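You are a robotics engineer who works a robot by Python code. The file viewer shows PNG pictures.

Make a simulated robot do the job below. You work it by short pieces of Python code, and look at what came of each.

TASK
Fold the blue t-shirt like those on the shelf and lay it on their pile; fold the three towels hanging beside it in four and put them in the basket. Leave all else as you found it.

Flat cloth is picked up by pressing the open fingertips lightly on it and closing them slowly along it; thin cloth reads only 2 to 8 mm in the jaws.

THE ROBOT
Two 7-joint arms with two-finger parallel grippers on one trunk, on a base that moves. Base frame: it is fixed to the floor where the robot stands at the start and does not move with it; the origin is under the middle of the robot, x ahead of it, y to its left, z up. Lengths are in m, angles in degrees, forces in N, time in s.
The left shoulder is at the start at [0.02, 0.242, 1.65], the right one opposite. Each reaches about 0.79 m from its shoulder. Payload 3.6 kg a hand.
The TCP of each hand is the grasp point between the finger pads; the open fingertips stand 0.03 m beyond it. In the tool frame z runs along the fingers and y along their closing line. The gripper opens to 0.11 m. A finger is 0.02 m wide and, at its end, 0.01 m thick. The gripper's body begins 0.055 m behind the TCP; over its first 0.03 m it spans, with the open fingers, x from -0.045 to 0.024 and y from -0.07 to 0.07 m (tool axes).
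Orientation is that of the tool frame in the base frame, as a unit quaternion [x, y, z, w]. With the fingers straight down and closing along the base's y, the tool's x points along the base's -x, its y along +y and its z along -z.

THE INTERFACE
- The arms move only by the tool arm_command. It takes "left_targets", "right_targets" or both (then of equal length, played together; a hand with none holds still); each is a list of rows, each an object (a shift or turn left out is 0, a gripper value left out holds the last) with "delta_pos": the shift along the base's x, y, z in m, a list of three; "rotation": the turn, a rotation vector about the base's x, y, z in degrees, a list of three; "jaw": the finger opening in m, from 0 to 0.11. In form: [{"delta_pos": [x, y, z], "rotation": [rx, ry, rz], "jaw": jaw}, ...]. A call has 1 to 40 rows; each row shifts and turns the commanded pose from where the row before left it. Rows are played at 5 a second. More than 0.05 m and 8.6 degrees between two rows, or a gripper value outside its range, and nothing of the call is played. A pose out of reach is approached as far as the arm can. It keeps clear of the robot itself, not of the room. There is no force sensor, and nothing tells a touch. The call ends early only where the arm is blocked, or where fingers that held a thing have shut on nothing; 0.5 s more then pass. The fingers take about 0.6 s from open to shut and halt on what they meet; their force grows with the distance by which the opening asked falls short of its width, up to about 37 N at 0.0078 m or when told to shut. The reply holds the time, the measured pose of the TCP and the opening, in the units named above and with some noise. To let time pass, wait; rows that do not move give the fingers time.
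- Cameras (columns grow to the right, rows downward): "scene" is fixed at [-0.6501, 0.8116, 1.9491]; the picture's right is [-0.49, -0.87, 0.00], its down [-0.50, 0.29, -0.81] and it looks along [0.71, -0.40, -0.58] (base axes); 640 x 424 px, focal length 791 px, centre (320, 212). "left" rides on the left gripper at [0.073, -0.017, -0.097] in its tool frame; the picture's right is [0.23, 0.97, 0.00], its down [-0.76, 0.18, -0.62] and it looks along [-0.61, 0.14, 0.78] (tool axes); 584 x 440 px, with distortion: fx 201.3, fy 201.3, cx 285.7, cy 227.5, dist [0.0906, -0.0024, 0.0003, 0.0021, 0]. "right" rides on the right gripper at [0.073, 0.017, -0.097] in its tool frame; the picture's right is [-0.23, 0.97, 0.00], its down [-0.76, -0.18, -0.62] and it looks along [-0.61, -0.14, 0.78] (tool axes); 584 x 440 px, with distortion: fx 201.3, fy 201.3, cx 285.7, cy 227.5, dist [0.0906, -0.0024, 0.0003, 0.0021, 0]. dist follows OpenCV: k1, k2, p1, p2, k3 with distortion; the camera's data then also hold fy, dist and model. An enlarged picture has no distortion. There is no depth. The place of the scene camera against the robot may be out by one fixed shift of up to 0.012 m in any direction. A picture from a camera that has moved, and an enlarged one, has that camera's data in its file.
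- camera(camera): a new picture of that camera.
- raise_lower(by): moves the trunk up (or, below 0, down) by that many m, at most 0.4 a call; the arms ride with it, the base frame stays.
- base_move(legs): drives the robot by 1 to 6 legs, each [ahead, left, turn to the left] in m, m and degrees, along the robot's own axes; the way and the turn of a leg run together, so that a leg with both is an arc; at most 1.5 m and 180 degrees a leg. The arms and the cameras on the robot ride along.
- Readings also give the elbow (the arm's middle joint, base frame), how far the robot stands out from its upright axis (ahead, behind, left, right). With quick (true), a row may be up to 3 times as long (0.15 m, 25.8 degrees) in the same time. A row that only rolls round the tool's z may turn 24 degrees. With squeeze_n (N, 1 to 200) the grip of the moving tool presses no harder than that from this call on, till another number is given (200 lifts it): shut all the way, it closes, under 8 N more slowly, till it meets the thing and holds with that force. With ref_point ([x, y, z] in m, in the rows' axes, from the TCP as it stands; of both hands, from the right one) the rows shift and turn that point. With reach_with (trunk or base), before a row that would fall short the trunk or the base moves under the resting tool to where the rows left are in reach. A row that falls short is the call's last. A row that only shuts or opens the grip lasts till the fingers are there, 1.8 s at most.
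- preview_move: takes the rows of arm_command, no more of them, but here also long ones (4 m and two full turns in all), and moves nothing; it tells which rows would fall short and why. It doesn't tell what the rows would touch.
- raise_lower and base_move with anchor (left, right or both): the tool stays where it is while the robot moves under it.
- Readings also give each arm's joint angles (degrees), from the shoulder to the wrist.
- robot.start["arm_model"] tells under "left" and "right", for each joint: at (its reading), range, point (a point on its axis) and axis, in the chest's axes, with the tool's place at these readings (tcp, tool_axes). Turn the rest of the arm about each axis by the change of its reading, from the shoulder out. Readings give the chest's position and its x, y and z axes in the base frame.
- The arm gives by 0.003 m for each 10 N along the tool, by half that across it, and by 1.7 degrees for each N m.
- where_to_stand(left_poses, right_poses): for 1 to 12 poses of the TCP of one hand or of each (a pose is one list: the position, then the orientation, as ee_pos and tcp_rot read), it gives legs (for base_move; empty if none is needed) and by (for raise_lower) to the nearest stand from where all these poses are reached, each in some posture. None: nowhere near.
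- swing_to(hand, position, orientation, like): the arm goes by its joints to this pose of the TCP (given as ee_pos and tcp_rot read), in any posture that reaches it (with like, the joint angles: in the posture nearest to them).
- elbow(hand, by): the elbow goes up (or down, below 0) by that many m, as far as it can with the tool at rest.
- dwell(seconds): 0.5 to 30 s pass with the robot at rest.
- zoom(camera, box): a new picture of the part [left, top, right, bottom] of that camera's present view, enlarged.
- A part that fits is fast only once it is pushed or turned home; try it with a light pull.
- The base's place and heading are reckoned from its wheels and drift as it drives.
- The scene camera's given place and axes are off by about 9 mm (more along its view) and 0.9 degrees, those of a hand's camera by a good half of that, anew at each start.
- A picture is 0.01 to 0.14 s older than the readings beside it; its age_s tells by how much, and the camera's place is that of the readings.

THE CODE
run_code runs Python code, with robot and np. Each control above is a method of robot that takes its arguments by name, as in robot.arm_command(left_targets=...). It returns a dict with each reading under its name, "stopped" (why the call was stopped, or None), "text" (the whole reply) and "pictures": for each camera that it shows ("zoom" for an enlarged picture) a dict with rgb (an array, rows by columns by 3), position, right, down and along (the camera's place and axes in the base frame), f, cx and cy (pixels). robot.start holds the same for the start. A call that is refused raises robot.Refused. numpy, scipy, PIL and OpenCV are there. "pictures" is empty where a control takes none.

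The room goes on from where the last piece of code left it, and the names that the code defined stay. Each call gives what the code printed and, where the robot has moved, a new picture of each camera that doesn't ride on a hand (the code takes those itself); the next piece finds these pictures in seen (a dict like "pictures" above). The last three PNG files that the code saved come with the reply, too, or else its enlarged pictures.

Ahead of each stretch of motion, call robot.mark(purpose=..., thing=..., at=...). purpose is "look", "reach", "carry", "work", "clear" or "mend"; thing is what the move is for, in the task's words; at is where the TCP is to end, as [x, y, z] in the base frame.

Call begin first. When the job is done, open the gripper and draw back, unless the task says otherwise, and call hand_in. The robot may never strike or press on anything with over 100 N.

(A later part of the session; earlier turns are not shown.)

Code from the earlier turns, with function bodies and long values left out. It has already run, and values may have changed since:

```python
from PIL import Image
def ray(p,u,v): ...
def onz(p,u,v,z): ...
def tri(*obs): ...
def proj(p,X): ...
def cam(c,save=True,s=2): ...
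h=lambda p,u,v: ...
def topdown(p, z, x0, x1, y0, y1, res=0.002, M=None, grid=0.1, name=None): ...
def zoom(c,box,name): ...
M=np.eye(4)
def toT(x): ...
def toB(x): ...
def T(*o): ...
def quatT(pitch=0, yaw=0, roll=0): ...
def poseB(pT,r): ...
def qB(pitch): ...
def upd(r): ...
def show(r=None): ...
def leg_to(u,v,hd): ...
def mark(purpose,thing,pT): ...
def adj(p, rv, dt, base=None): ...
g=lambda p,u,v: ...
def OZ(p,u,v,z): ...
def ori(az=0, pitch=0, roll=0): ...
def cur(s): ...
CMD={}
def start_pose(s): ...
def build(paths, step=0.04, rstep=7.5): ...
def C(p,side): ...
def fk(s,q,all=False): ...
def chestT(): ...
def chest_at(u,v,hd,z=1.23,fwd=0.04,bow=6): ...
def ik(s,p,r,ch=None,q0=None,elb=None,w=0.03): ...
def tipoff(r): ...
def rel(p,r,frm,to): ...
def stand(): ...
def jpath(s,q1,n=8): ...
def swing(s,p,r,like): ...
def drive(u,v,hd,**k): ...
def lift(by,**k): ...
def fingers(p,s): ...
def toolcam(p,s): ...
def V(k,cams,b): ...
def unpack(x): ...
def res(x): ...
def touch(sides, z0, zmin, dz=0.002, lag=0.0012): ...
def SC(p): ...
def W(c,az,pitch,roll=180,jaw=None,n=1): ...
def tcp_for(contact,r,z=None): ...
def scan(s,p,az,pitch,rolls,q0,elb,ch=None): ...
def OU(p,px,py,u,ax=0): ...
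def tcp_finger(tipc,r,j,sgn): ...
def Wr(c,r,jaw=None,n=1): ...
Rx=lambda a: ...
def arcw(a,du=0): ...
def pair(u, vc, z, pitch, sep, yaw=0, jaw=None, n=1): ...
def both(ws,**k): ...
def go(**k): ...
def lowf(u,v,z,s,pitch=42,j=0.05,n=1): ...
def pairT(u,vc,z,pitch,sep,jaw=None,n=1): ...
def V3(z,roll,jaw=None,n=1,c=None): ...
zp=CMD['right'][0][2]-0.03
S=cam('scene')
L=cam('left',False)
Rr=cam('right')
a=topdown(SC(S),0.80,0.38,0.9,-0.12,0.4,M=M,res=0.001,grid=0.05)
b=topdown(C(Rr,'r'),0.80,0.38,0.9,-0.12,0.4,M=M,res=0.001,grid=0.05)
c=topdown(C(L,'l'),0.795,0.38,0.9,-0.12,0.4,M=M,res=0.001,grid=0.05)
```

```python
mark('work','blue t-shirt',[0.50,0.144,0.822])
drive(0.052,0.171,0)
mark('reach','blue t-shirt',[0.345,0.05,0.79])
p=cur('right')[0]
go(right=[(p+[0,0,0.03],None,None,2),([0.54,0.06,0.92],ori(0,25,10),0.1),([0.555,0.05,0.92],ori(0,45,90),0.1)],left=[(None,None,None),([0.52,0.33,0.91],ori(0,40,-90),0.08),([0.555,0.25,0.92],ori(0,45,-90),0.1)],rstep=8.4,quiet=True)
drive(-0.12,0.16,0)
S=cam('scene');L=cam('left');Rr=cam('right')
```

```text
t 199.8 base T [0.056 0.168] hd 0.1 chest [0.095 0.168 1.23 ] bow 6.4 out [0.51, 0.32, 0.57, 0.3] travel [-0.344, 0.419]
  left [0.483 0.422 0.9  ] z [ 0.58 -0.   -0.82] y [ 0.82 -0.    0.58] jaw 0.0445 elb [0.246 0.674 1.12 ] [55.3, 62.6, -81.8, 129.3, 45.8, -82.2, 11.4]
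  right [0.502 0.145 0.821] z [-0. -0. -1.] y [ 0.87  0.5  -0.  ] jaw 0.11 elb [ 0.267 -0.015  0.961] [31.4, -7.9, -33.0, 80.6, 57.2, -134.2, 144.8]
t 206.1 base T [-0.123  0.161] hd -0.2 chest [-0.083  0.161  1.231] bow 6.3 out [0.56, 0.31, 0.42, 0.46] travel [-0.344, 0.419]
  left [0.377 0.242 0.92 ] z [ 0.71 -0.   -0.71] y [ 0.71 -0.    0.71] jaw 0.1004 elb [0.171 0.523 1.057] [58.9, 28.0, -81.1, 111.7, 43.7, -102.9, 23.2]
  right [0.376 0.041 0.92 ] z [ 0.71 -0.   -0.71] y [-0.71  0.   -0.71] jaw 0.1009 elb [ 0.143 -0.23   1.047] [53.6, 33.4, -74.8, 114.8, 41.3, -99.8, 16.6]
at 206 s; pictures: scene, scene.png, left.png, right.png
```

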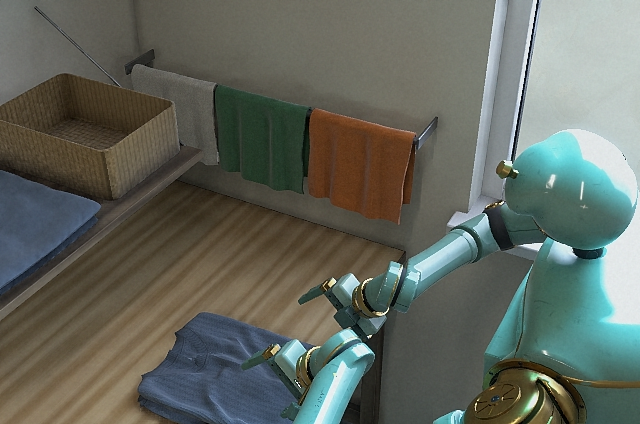

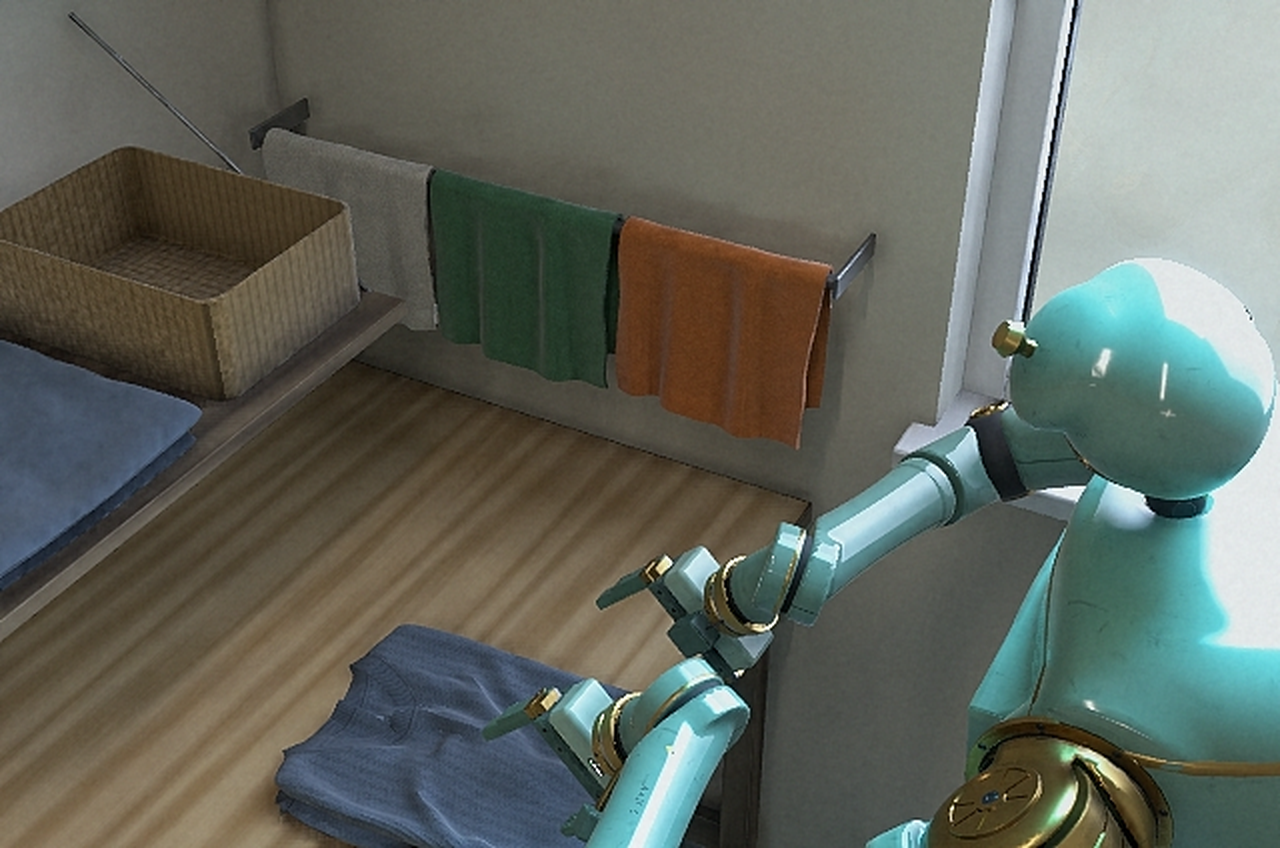

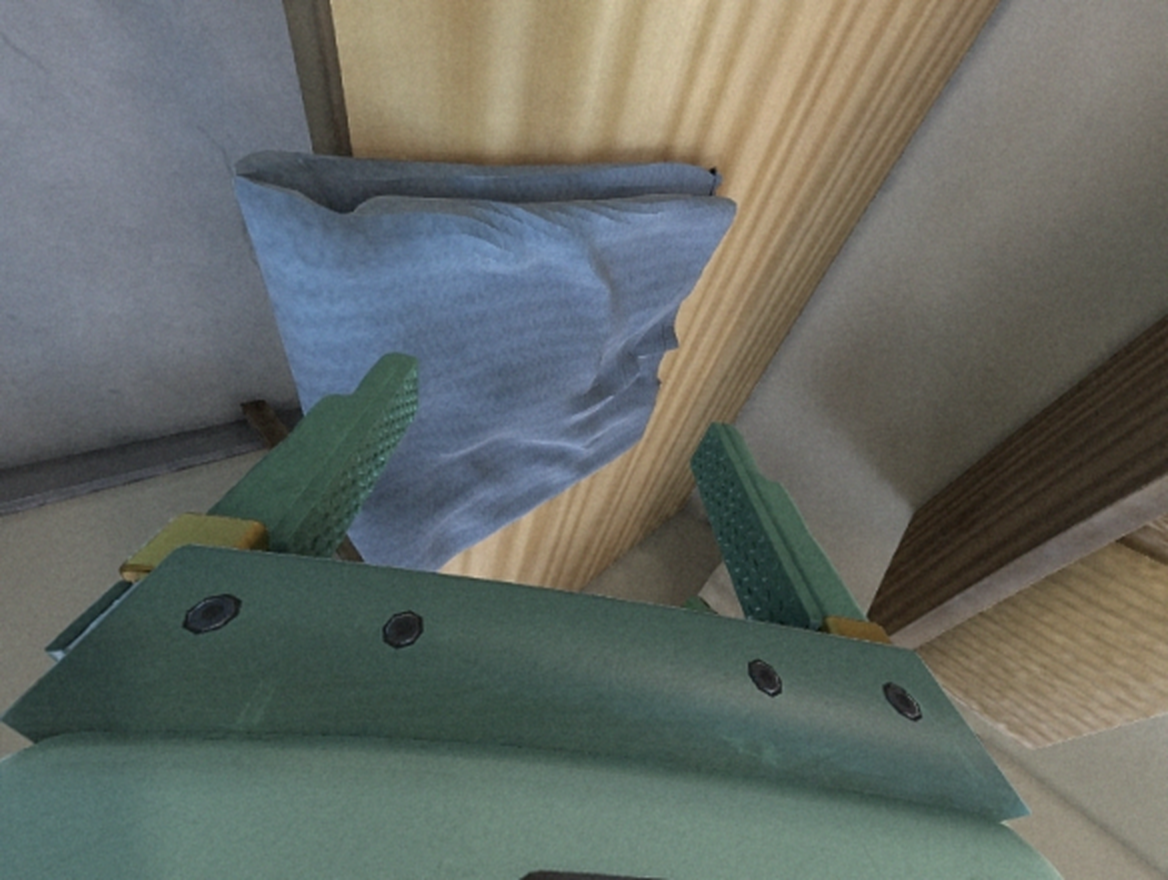

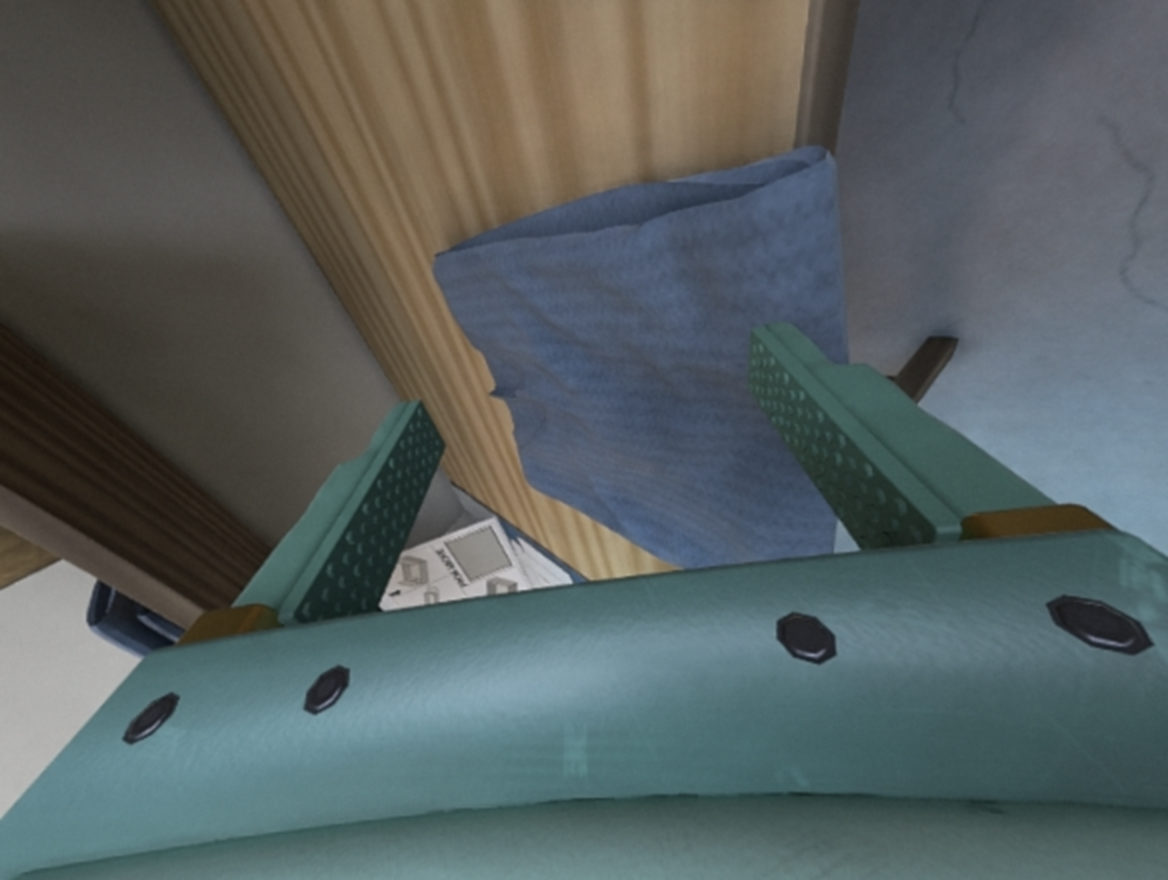

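```python
Lc=C(L,'l');Rc=C(Rr,'r')
a=topdown(SC(S),0.797,0.3,0.72,-0.08,0.36,M=M,res=0.0009,grid=0.05);b=topdown(Rc,0.795,0.3,0.72,-0.08,0.36,M=M,res=0.0009,grid=0.05);c=topdown(Lc,0.795,0.3,0.72,-0.08,0.36,M=M,res=0.0009,grid=0.05)
Image.fromarray(np.hstack([a,b,c])).save('a.png')
print('edge',OZ(*h(Lc,347,120),0.781),OZ(*h(Rc,800,100),0.782),'foldL',OZ(*h(Lc,235,170),0.785),'foldR',OZ(*h(Rc,833,155),0.785))
Zs=zoom('scene',[125,290,325,424],'b.png')
```

```text
edge [0.383 0.297 0.781] [ 0.391 -0.01   0.782] foldL [0.345 0.278 0.785] foldR [0.376 0.007 0.785]
at 206 s; pictures: a.png, b.png
```

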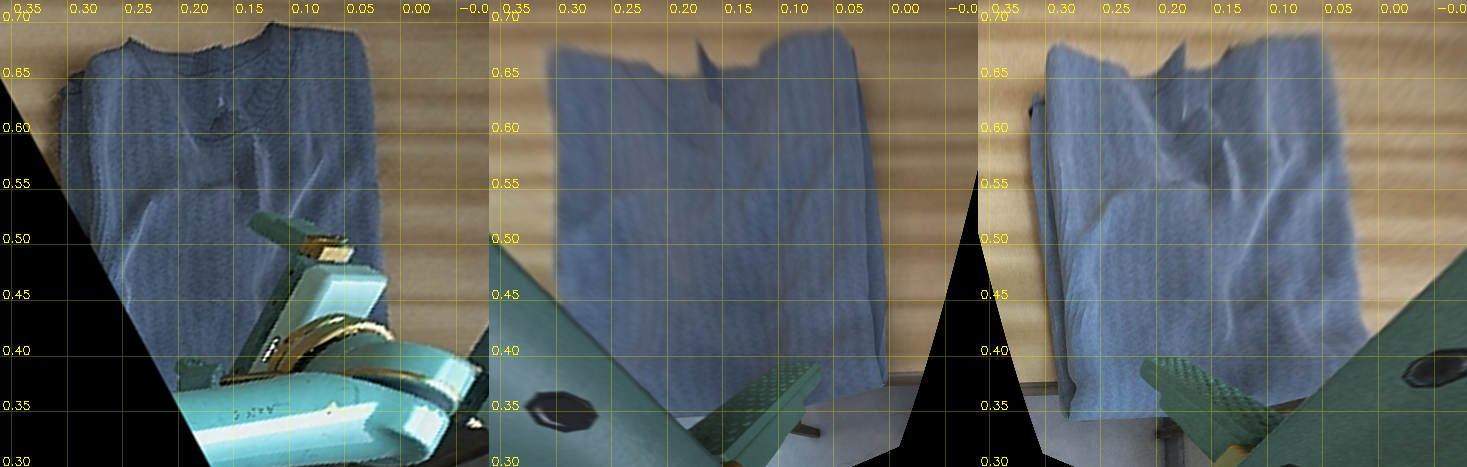

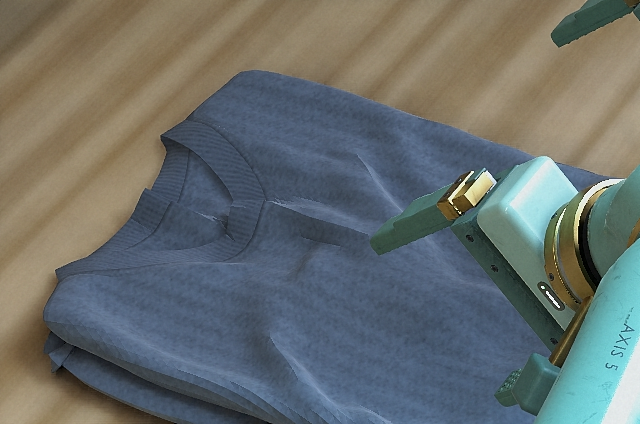

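```python
mark('work','blue t-shirt',[0.41,0.04,0.85])
go(right=[lowf(0.43,0.04,0.83,'right',45,0.1),lowf(0.43,0.04,0.797,'right',45,0.1,n=2)],quiet=True)
touch(['right'],{'right':0.0003},{'right':CMD['right'][0][2]-0.012},dz=0.003,lag=0.001)
go(right=[(CMD['right'][0]+[-0.027,0.002,0],None,None,4)],quiet=True)
mark('reach','blue t-shirt',[0.35,0.045,0.79])
ws=[pairT(0.36,0.145,0.905,55,0.2,0.10),pairT(0.30,0.145,0.885,68,0.2,0.10),pairT(0.295,0.145,0.805,82,0.2,0.10)]
both(ws)
L=cam('left');Rr=cam('right');S=cam('scene',False);topdown(SC(S),0.797,0.3,0.72,-0.08,0.36,M=M,res=0.0007,grid=0.05,name='a.png');
```

```text
{'right': [(np.float64(0.8576), np.float64(-0.0002)), (np.float64(0.8546), np.float64(0.0008)), (np.float64(0.8516), np.float64(0.0021))]}
t 212.9 base T [-0.123  0.161] hd -0.2 chest [-0.082  0.161  1.231] bow 6.4 out [0.45, 0.31, 0.4, 0.43] travel [-0.344, 0.419]
  left [0.295 0.245 0.805] z [ 0.99  0.   -0.14] y [0.14 0.01 0.99] jaw 0.1004 elb [0.093 0.497 0.973] [38.7, 22.9, -102.6, 92.2, -19.7, -105.3, 57.4]
  right [0.296 0.044 0.804] z [ 0.99 -0.   -0.14] y [-0.14  0.   -0.99] jaw 0.1009 elb [ 0.06  -0.205  0.969] [32.4, 28.7, -93.8, 94.4, -30.5, -95.5, 51.3]
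at 213 s; pictures: scene, left.png, right.png, a.png
```

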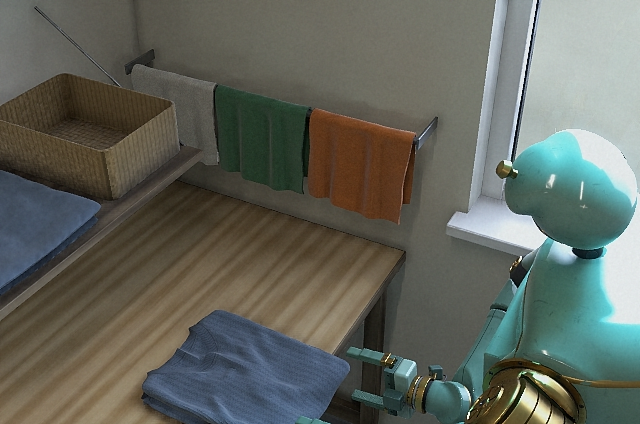

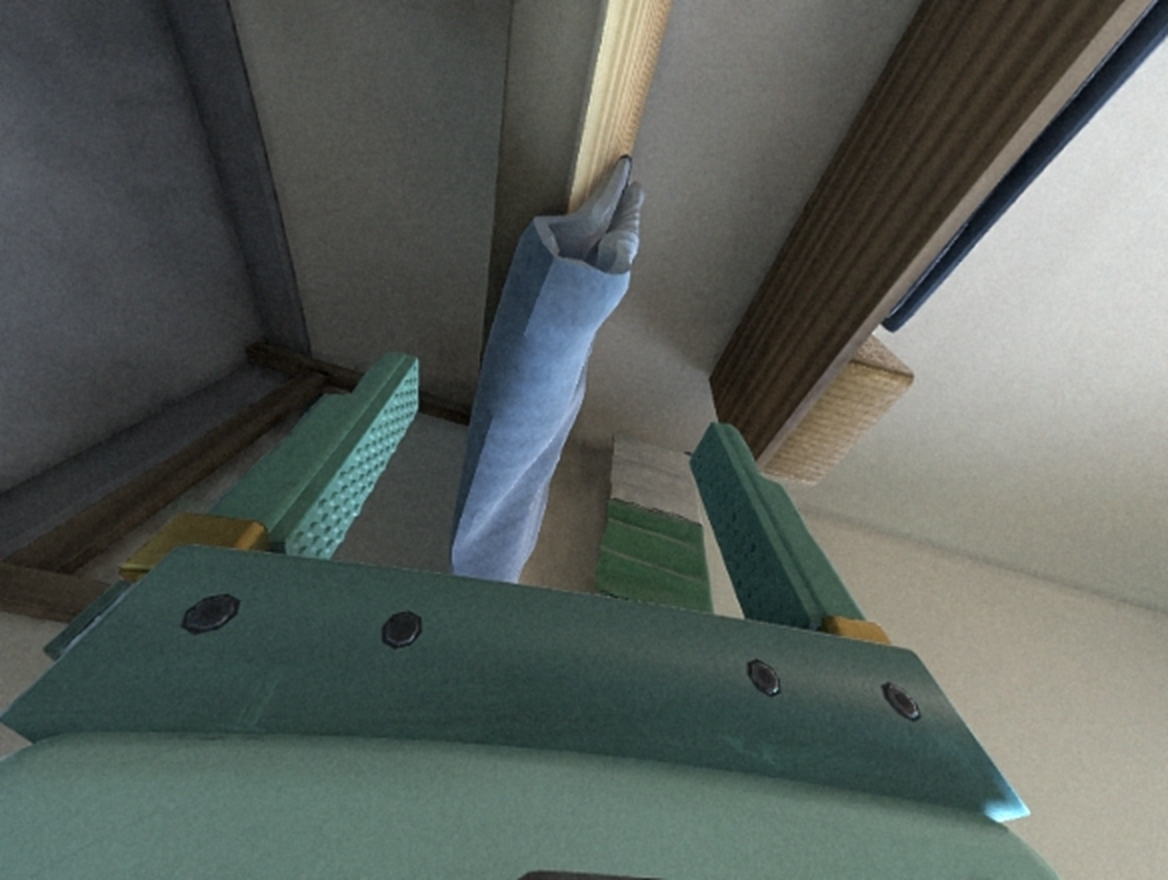

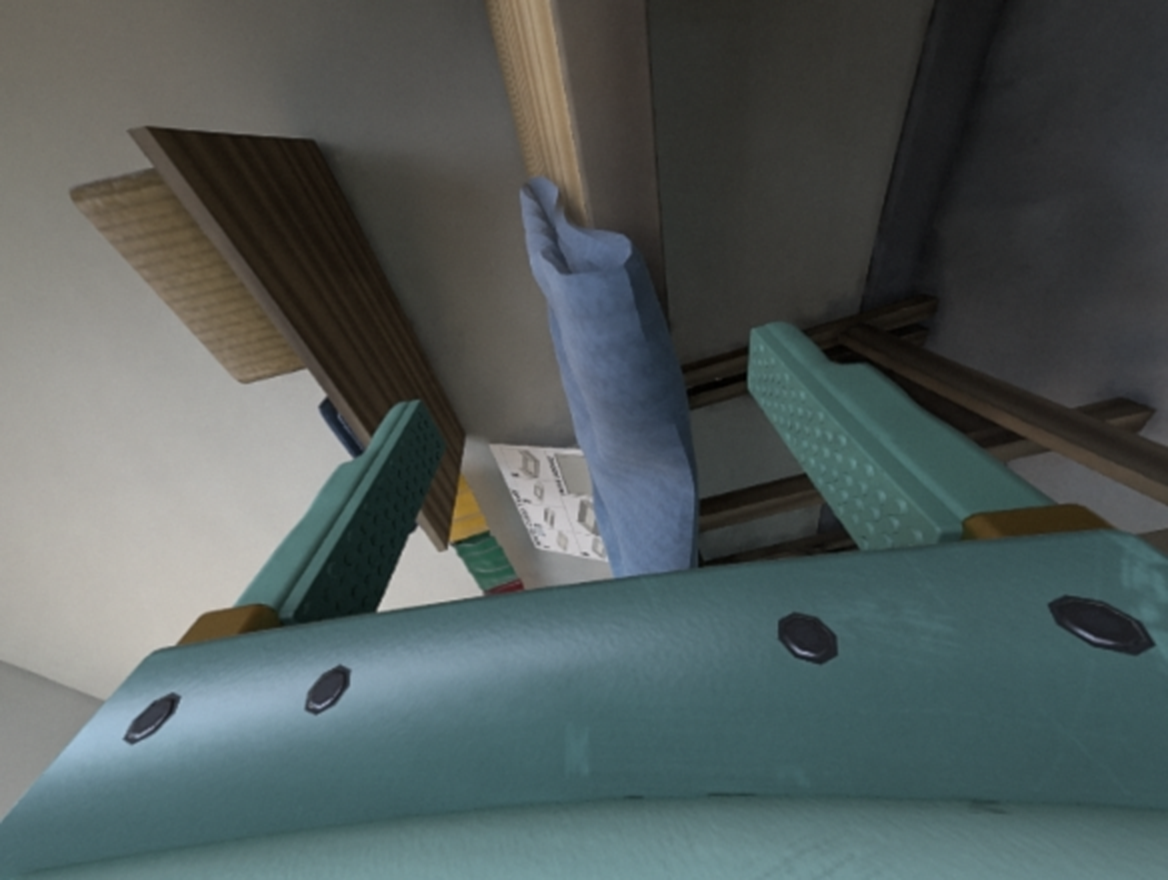

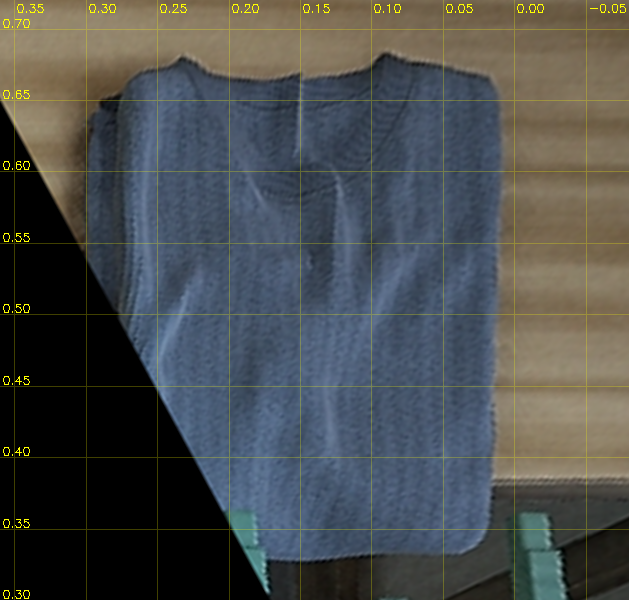

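```python
Lc=C(L,'l');Rc=C(Rr,'r')
print('L',OU(*h(Lc,558,257),0.345),OU(*h(Lc,568,212),0.383),'R',OU(*h(Rc,600,272),0.35),OU(*h(Rc,588,228),0.39))
mark('reach','blue t-shirt',[0.35,0.25,0.79])
vc=0.149
both([pairT(0.335,vc,0.787,90,0.2,0.08),pairT(0.348,vc,0.786,90,0.2,0.07)],quiet=True)
go(left=[([0.348,vc+.1,0.790],None,0.0,8),(None,None,None,2)],right=[([0.354,vc-.1,0.791],None,0.0,8),(None,None,None,2)])
Za=zoom('left',[150,70,430,280],'a.png');Zb=zoom('right',[150,70,430,280],'b.png')
```

```text
L [0.345  0.2876 0.7846] [0.383  0.2947 0.7801] R [0.35   0.0157 0.7859] [0.39   0.0099 0.7819]
t 222.6 base T [-0.123  0.161] hd -0.2 chest [-0.083  0.161  1.231] bow 6.4 out [0.5, 0.31, 0.38, 0.39] travel [-0.344, 0.419]
  left [0.349 0.249 0.79 ] z [ 1.  0. -0.] y [0. 0. 1.] jaw 0.0078 elb [0.11  0.467 0.975] [41.6, 17.2, -104.0, 74.3, -25.7, -100.4, 66.1]
  right [0.354 0.048 0.79 ] z [ 1. -0. -0.] y [-0.  0. -1.] jaw 0.0078 elb [ 0.082 -0.167  0.966] [35.7, 21.2, -93.1, 75.3, -38.3, -90.5, 60.4]
at 223 s; pictures: scene, a.png, b.png
```

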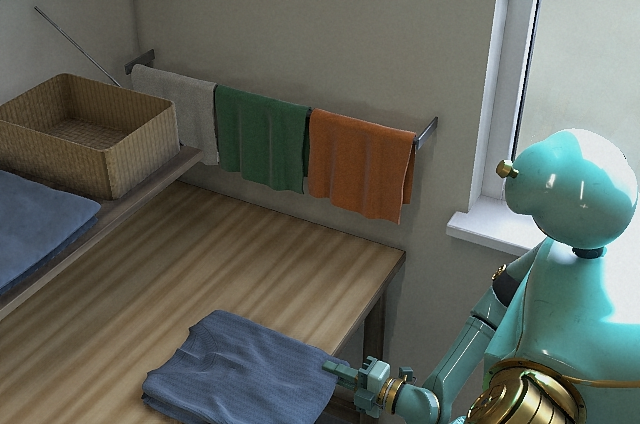

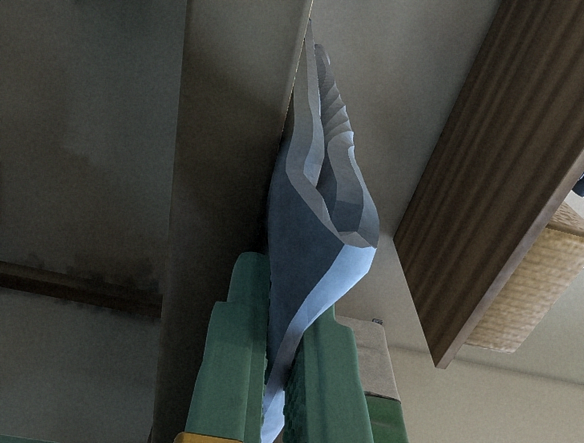

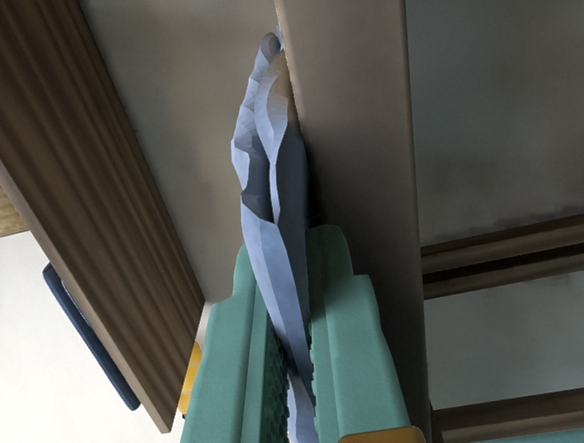

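```python
mark('carry','blue t-shirt',[0.755,0.44,1.18])
ws=[pair(0.39,vc,0.84,78,0.202),pair(0.41,vc,0.93,64,0.203),pair(0.43,vc,1.04,58,0.204),pair(0.45,0.16,1.2,70,0.204),pair(0.48,0.18,1.5,100,0.204)]
both(ws,step=0.035)
S=cam('scene');L=cam('left');Rr=cam('right')
```

```text
t 228.2 base T [-0.123  0.161] hd -0.2 chest [-0.082  0.161  1.231] bow 6.4 out [0.61, 0.31, 0.43, 0.38] travel [-0.344, 0.419]
  left [0.452 0.282 1.494] z [ 0.99 -0.    0.17] y [-0.17  0.    0.99] jaw 0.0075 elb [0.223 0.515 1.296] [106.3, 25.7, -56.8, 103.4, 44.0, -98.5, -2.4]
  right [0.453 0.077 1.494] z [ 0.99 -0.    0.17] y [ 0.17 -0.   -0.99] jaw 0.0078 elb [ 0.237 -0.15   1.285] [103.6, 16.8, -53.2, 99.5, 39.6, -101.5, -4.7]
at 231 s; pictures: scene, scene.png, left.png, right.png
```

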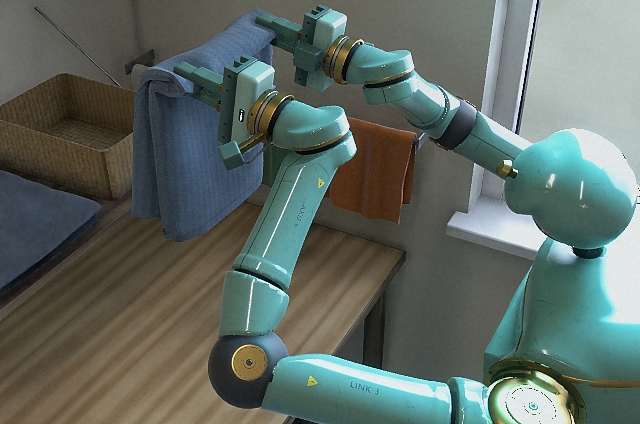

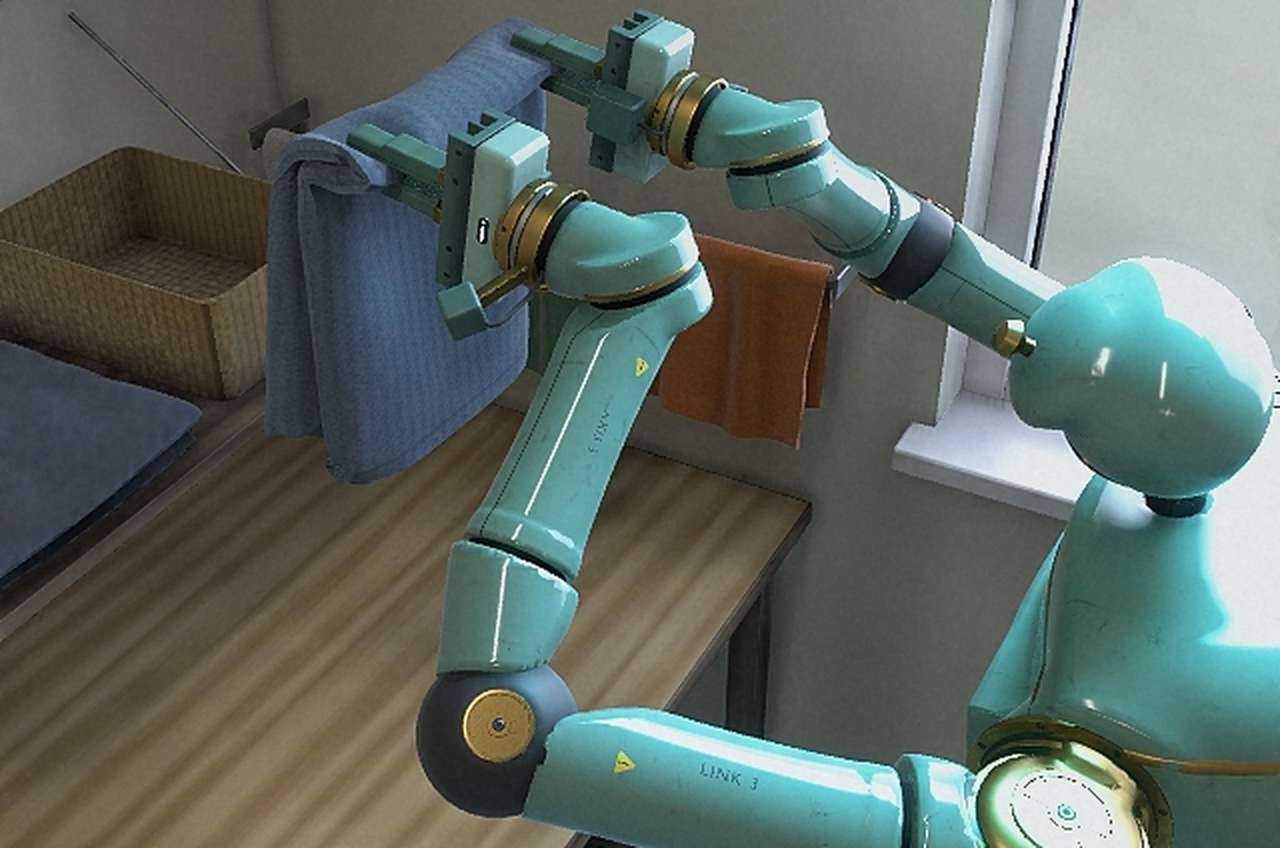

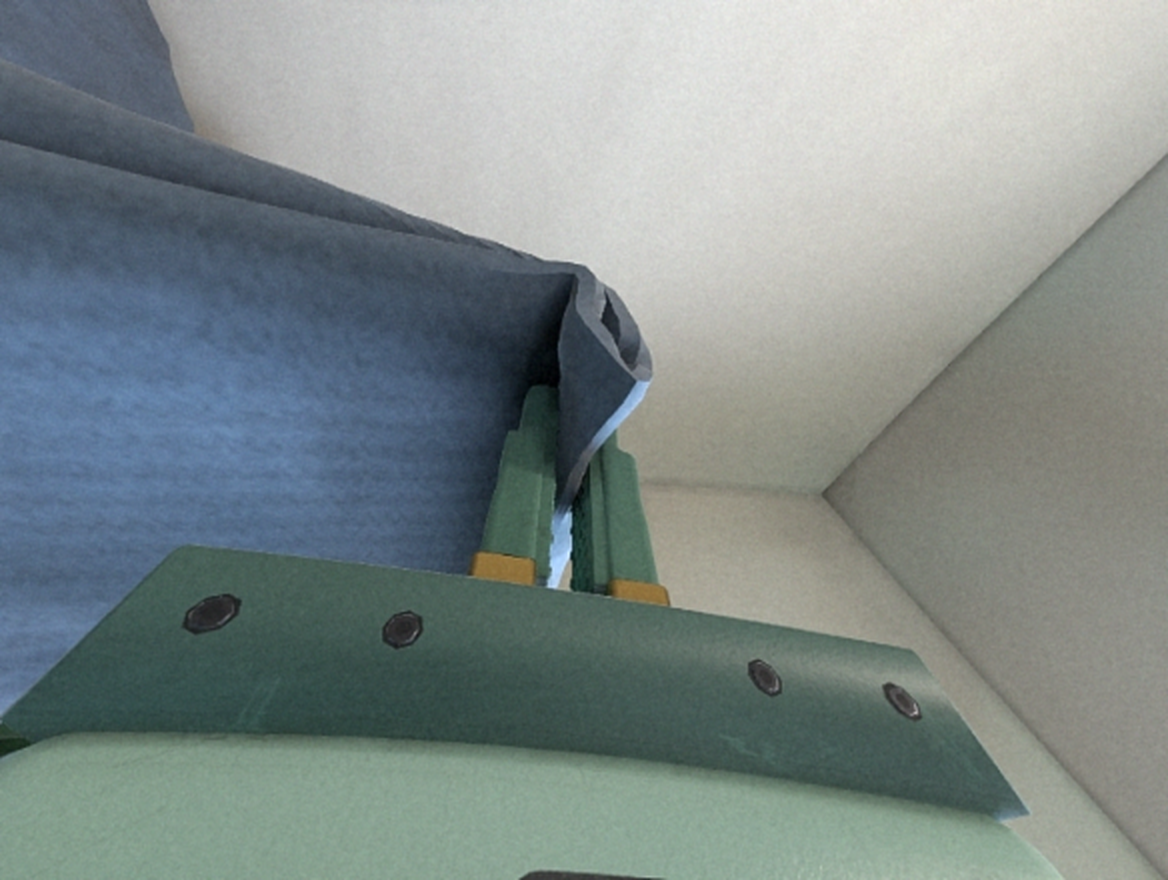

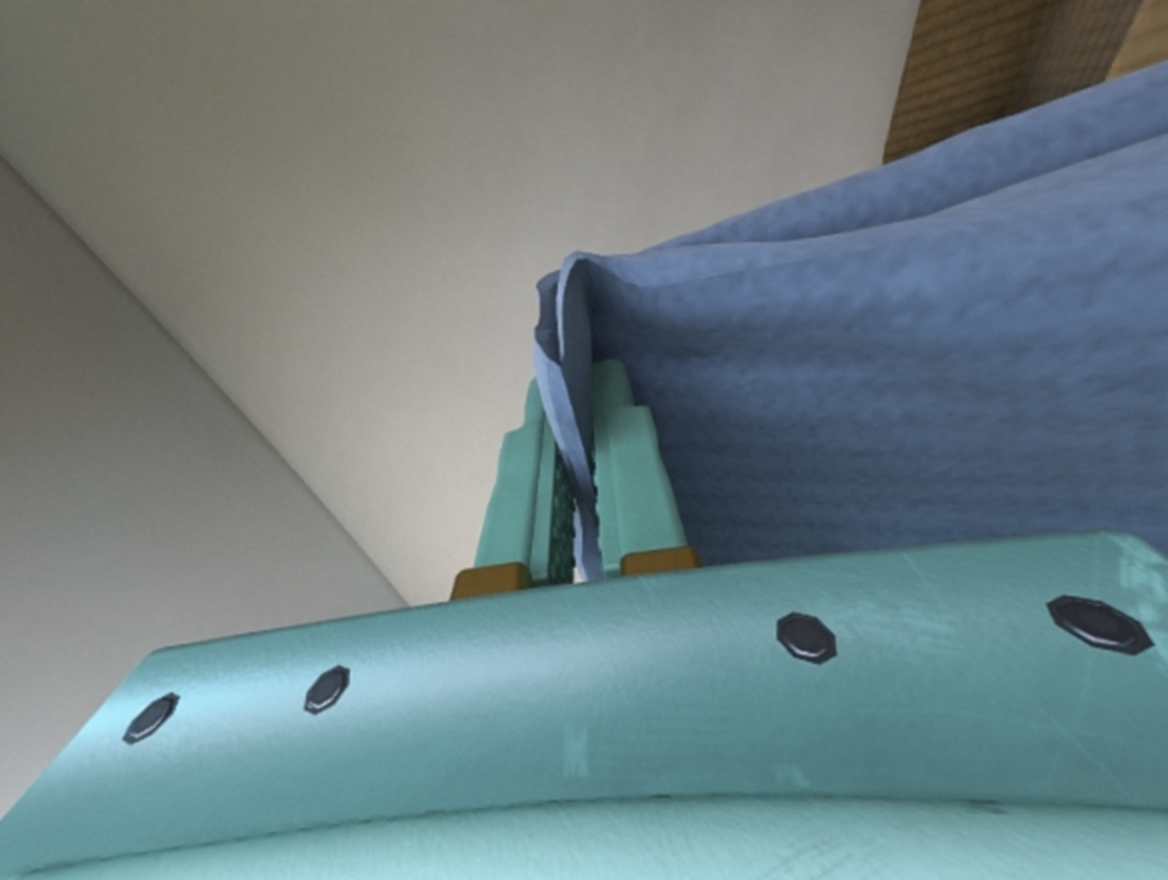

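```python
Sc=SC(S)
print('tips',OU(*h(Sc,349,135),0.282,1),'hem',OU(*h(Sc,335,478),0.325,1),'collar',OU(*h(Sc,266,436),0.32,1),'hem R',OU(*h(Sc,527,372),0.04,1))
for du in [0.78,0.80,0.81,0.82,0.83]:
  for pitch in [95,105]:
    ws=[pair(-0.123+du,0.18,1.455,pitch,0.204)]
    rows,_,_=build(dict(left=[w[0] for w in ws],right=[w[1] for w in ws]))
    print(du,pitch,robot.preview_move(left_targets=rows['left'],right_targets=rows['right'])['text'][:150])
```

```text
tips [0.4846 0.282  1.5115] hem [0.4982 0.325  1.2544] collar [0.5641 0.32   1.2664] hem R [0.5132 0.04   1.1771]
0.78 95 every row is in reach
0.78 105 every row is in reach
0.8 95 every row is in reach
0.8 105 every row is in reach
0.81 95 every row is in reach
0.81 105 every row is in reach
0.82 95 every row is in reach
0.82 105 every row is in reach
0.83 95 right hand would fall short: row 6 (row 6: the arm is stretched; short by 0.01 m and 0.0 degrees; no clear posture reaches the last pose from here; it
0.83 105 right hand would fall short: row 6 (row 6: the arm is stretched; short by 0.004 m and 0.0 degrees; no clear posture reaches the last pose from here; i
at 232 s; pictures: scene
```

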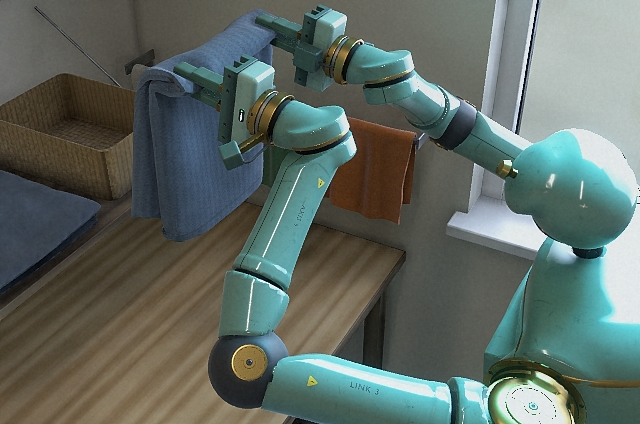

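```python
show()
ps=cam('scene'); pl=cam('left'); pr=cam('right')
```

```text
t 228.2 base T [-0.123  0.161] hd -0.2 chest [-0.082  0.161  1.231] bow 6.4 out [0.61, 0.31, 0.43, 0.38] travel [-0.344, 0.419]
  left [0.452 0.282 1.494] z [ 0.99 -0.    0.17] y [-0.17  0.    0.99] jaw 0.0075 elb [0.223 0.515 1.296] [106.3, 25.7, -56.8, 103.4, 44.0, -98.5, -2.4]
  right [0.453 0.077 1.494] z [ 0.99 -0.    0.17] y [ 0.17 -0.   -0.99] jaw 0.0078 elb [ 0.237 -0.15   1.285] [103.6, 16.8, -53.2, 99.5, 39.6, -101.5, -4.7]
at 232 s; pictures: scene.png, left.png, right.png
```

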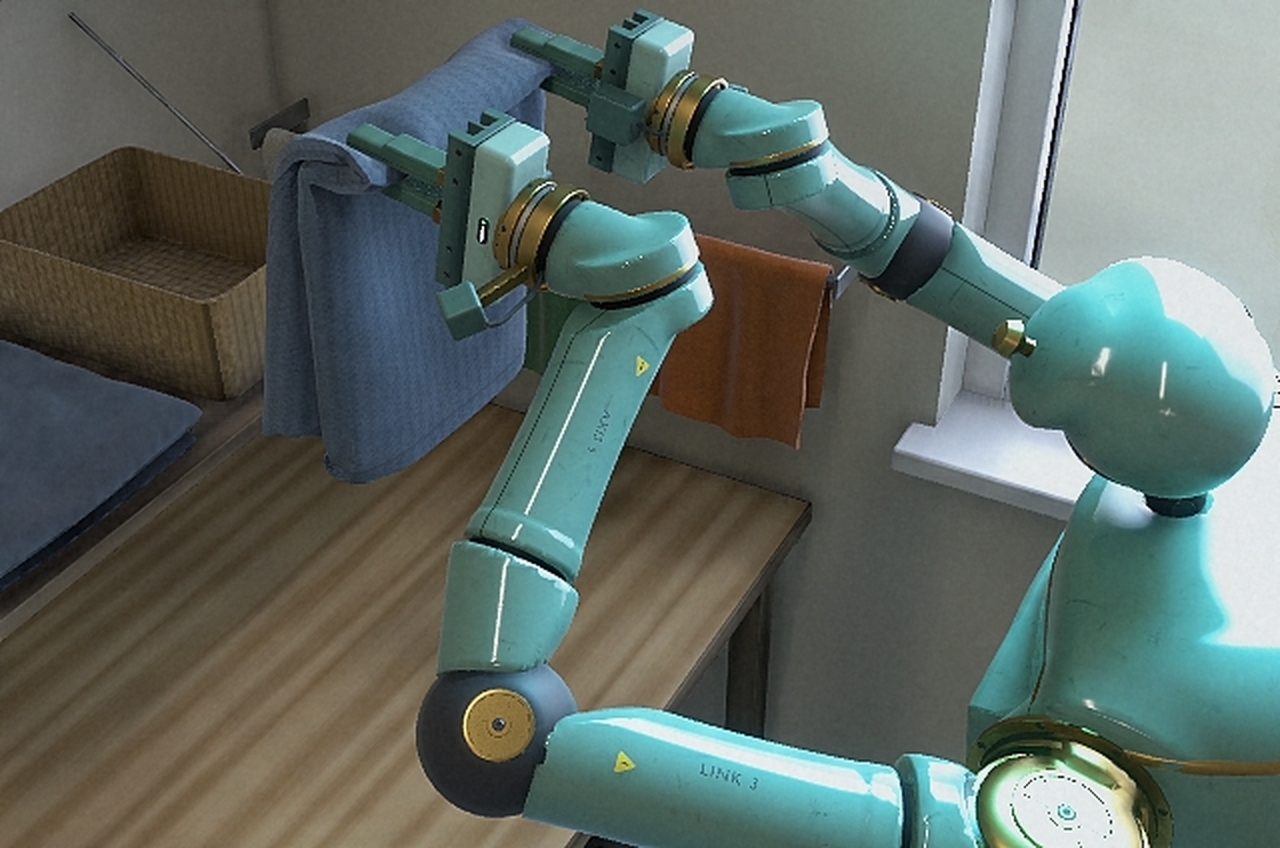

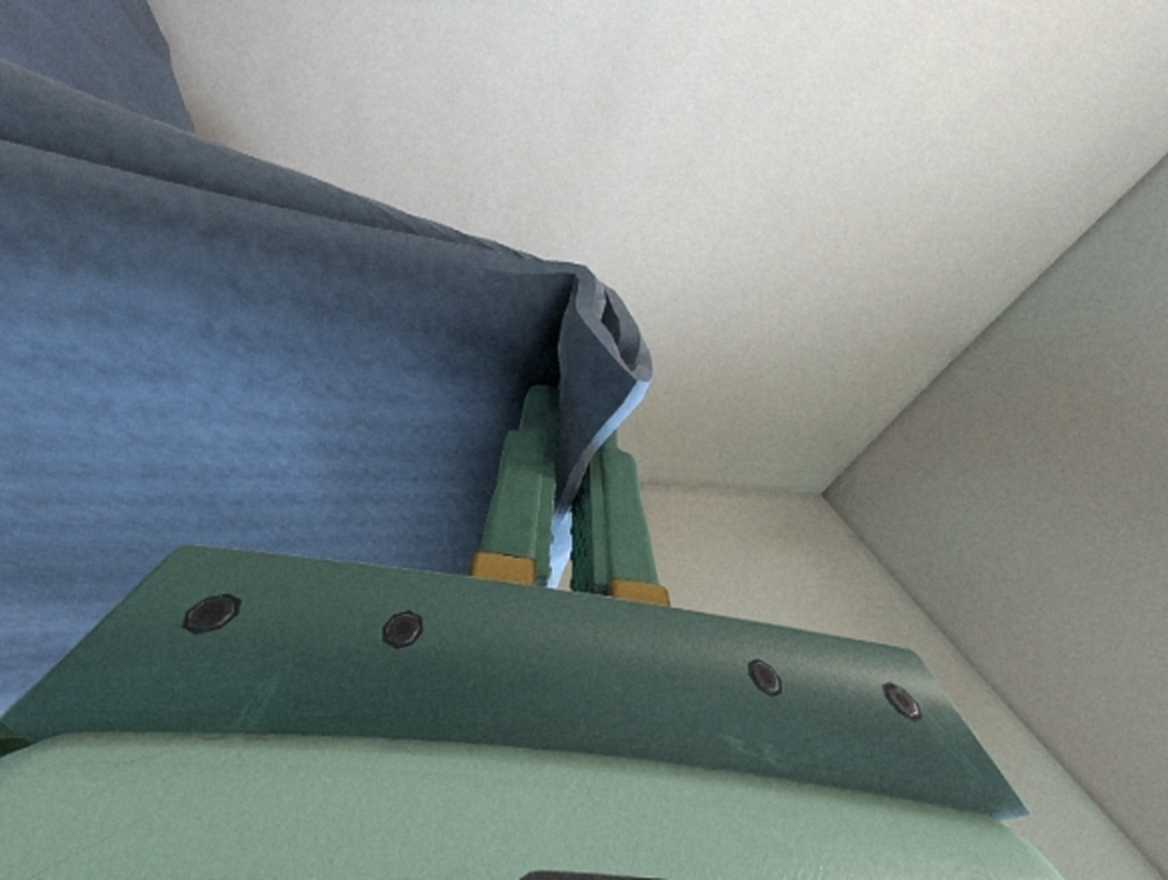

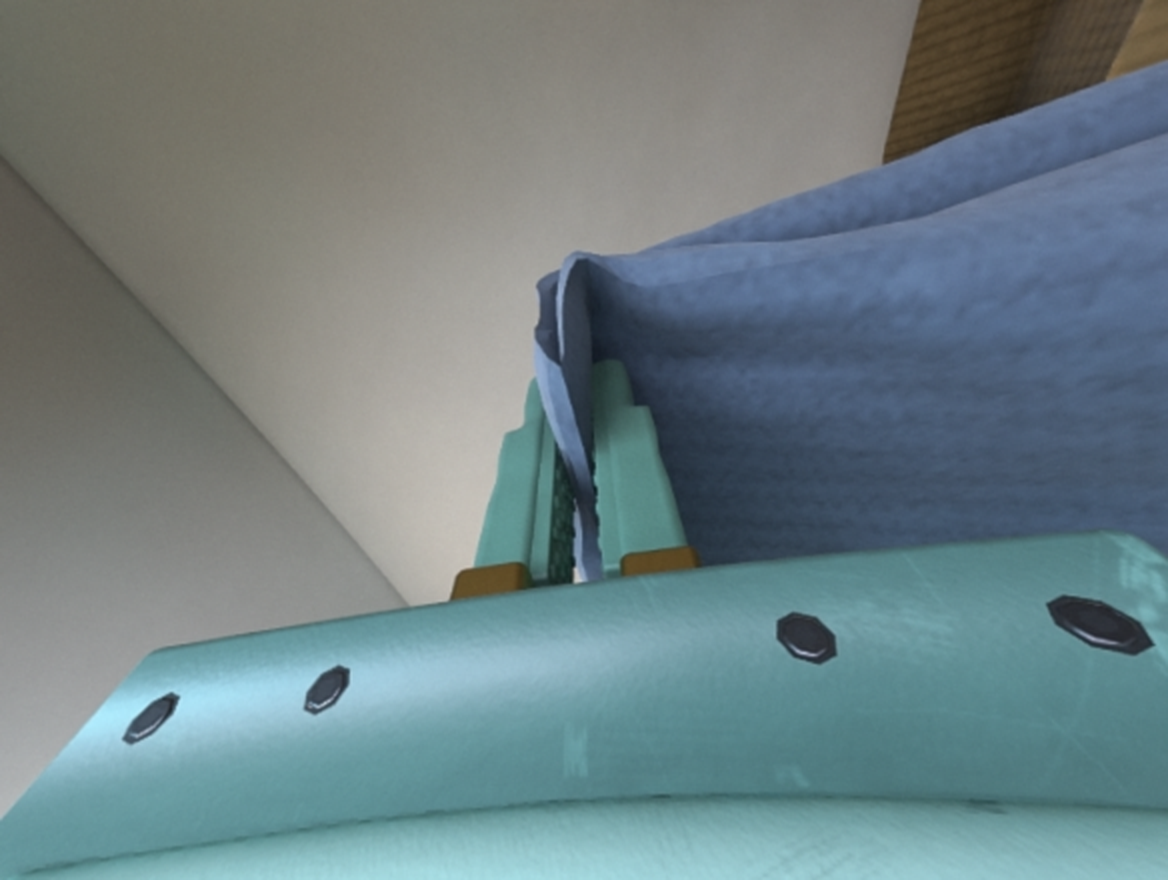

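```python
S=SC(ps)
for px in [(330,470),(350,482),(400,470),(460,420),(522,372)]:
    print(px,[OU(*h(S,*px),u) for u in (0.49,0.51)])
for px in [(263,432),(320,436)]:
    print(px,[OU(*h(S,*px),u) for u in (0.53,0.56)], OU(*h(S,*px),0.318,ax=1))
print(OU(*h(S,327,465),0.318,ax=1),OU(*h(S,524,368),0.043,ax=1))
print('pile corner',OZ(*h(S,200,410),1.16))
z=zoom('scene',[100,130,300,262],'z1.png')
```

```text
(330, 470) [array([0.49  , 0.3382, 1.2734]), array([0.51  , 0.316 , 1.2515])]
(350, 482) [array([0.49  , 0.3187, 1.2495]), array([0.51  , 0.2959, 1.2269])]
(400, 470) [array([0.49  , 0.2601, 1.2217]), array([0.51  , 0.2354, 1.1982])]
(460, 420) [array([0.49  , 0.1775, 1.2177]), array([0.51  , 0.1502, 1.1941])]
(522, 372) [array([0.49  , 0.0832, 1.2095]), array([0.51  , 0.0529, 1.1856])]
(263, 432) [array([0.53  , 0.3569, 1.3049]), array([0.56  , 0.3265, 1.2756])] [0.5684 0.318  1.2674]
(320, 436) [array([0.53  , 0.2995, 1.2652]), array([0.56  , 0.2665, 1.234 ])] [0.5132 0.318  1.2826]
[0.5104 0.318  1.2573] [0.5142 0.043  1.1828]
pile corner [0.748 0.207 1.16 ]
at 232 s; pictures: z1.png
```

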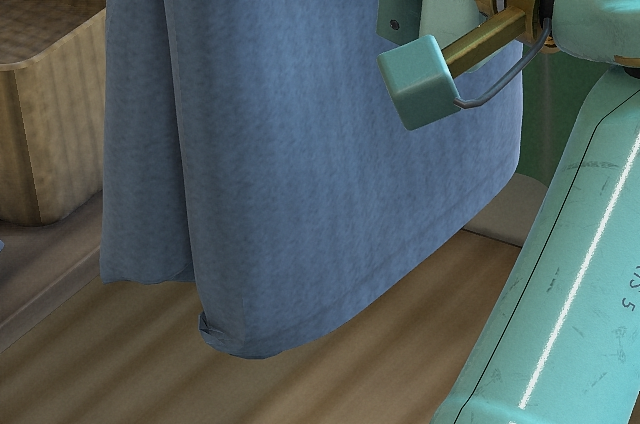

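```python
mark('carry','blue t-shirt',[0.77,0.34,1.495])
l1=leg_to(0.04,0.32,0)
o=robot.base_move(legs=[l1,[0.155,0,0]]);CMD.clear();show(o);print(o['stopped'])
ps=cam('scene'); pl=cam('left'); pr=cam('right')
```

```text
t 237.3 base T [0.189 0.317] hd 0.2 chest [0.231 0.319 1.231] bow 6.4 out [0.61, 0.3, 0.43, 0.38] travel [-0.345, 0.419]
  left [0.764 0.444 1.494] z [0.99 0.01 0.17] y [-0.17  0.    0.99] jaw 0.0075 elb [0.533 0.676 1.296] [106.3, 25.7, -56.7, 103.4, 44.1, -98.6, -2.3]
  right [0.767 0.24  1.493] z [0.99 0.01 0.17] y [ 0.17  0.   -0.99] jaw 0.0078 elb [0.551 0.011 1.285] [103.5, 16.7, -53.2, 99.5, 39.5, -101.6, -4.5]
None
at 238 s; pictures: scene, scene.png, left.png, right.png
```

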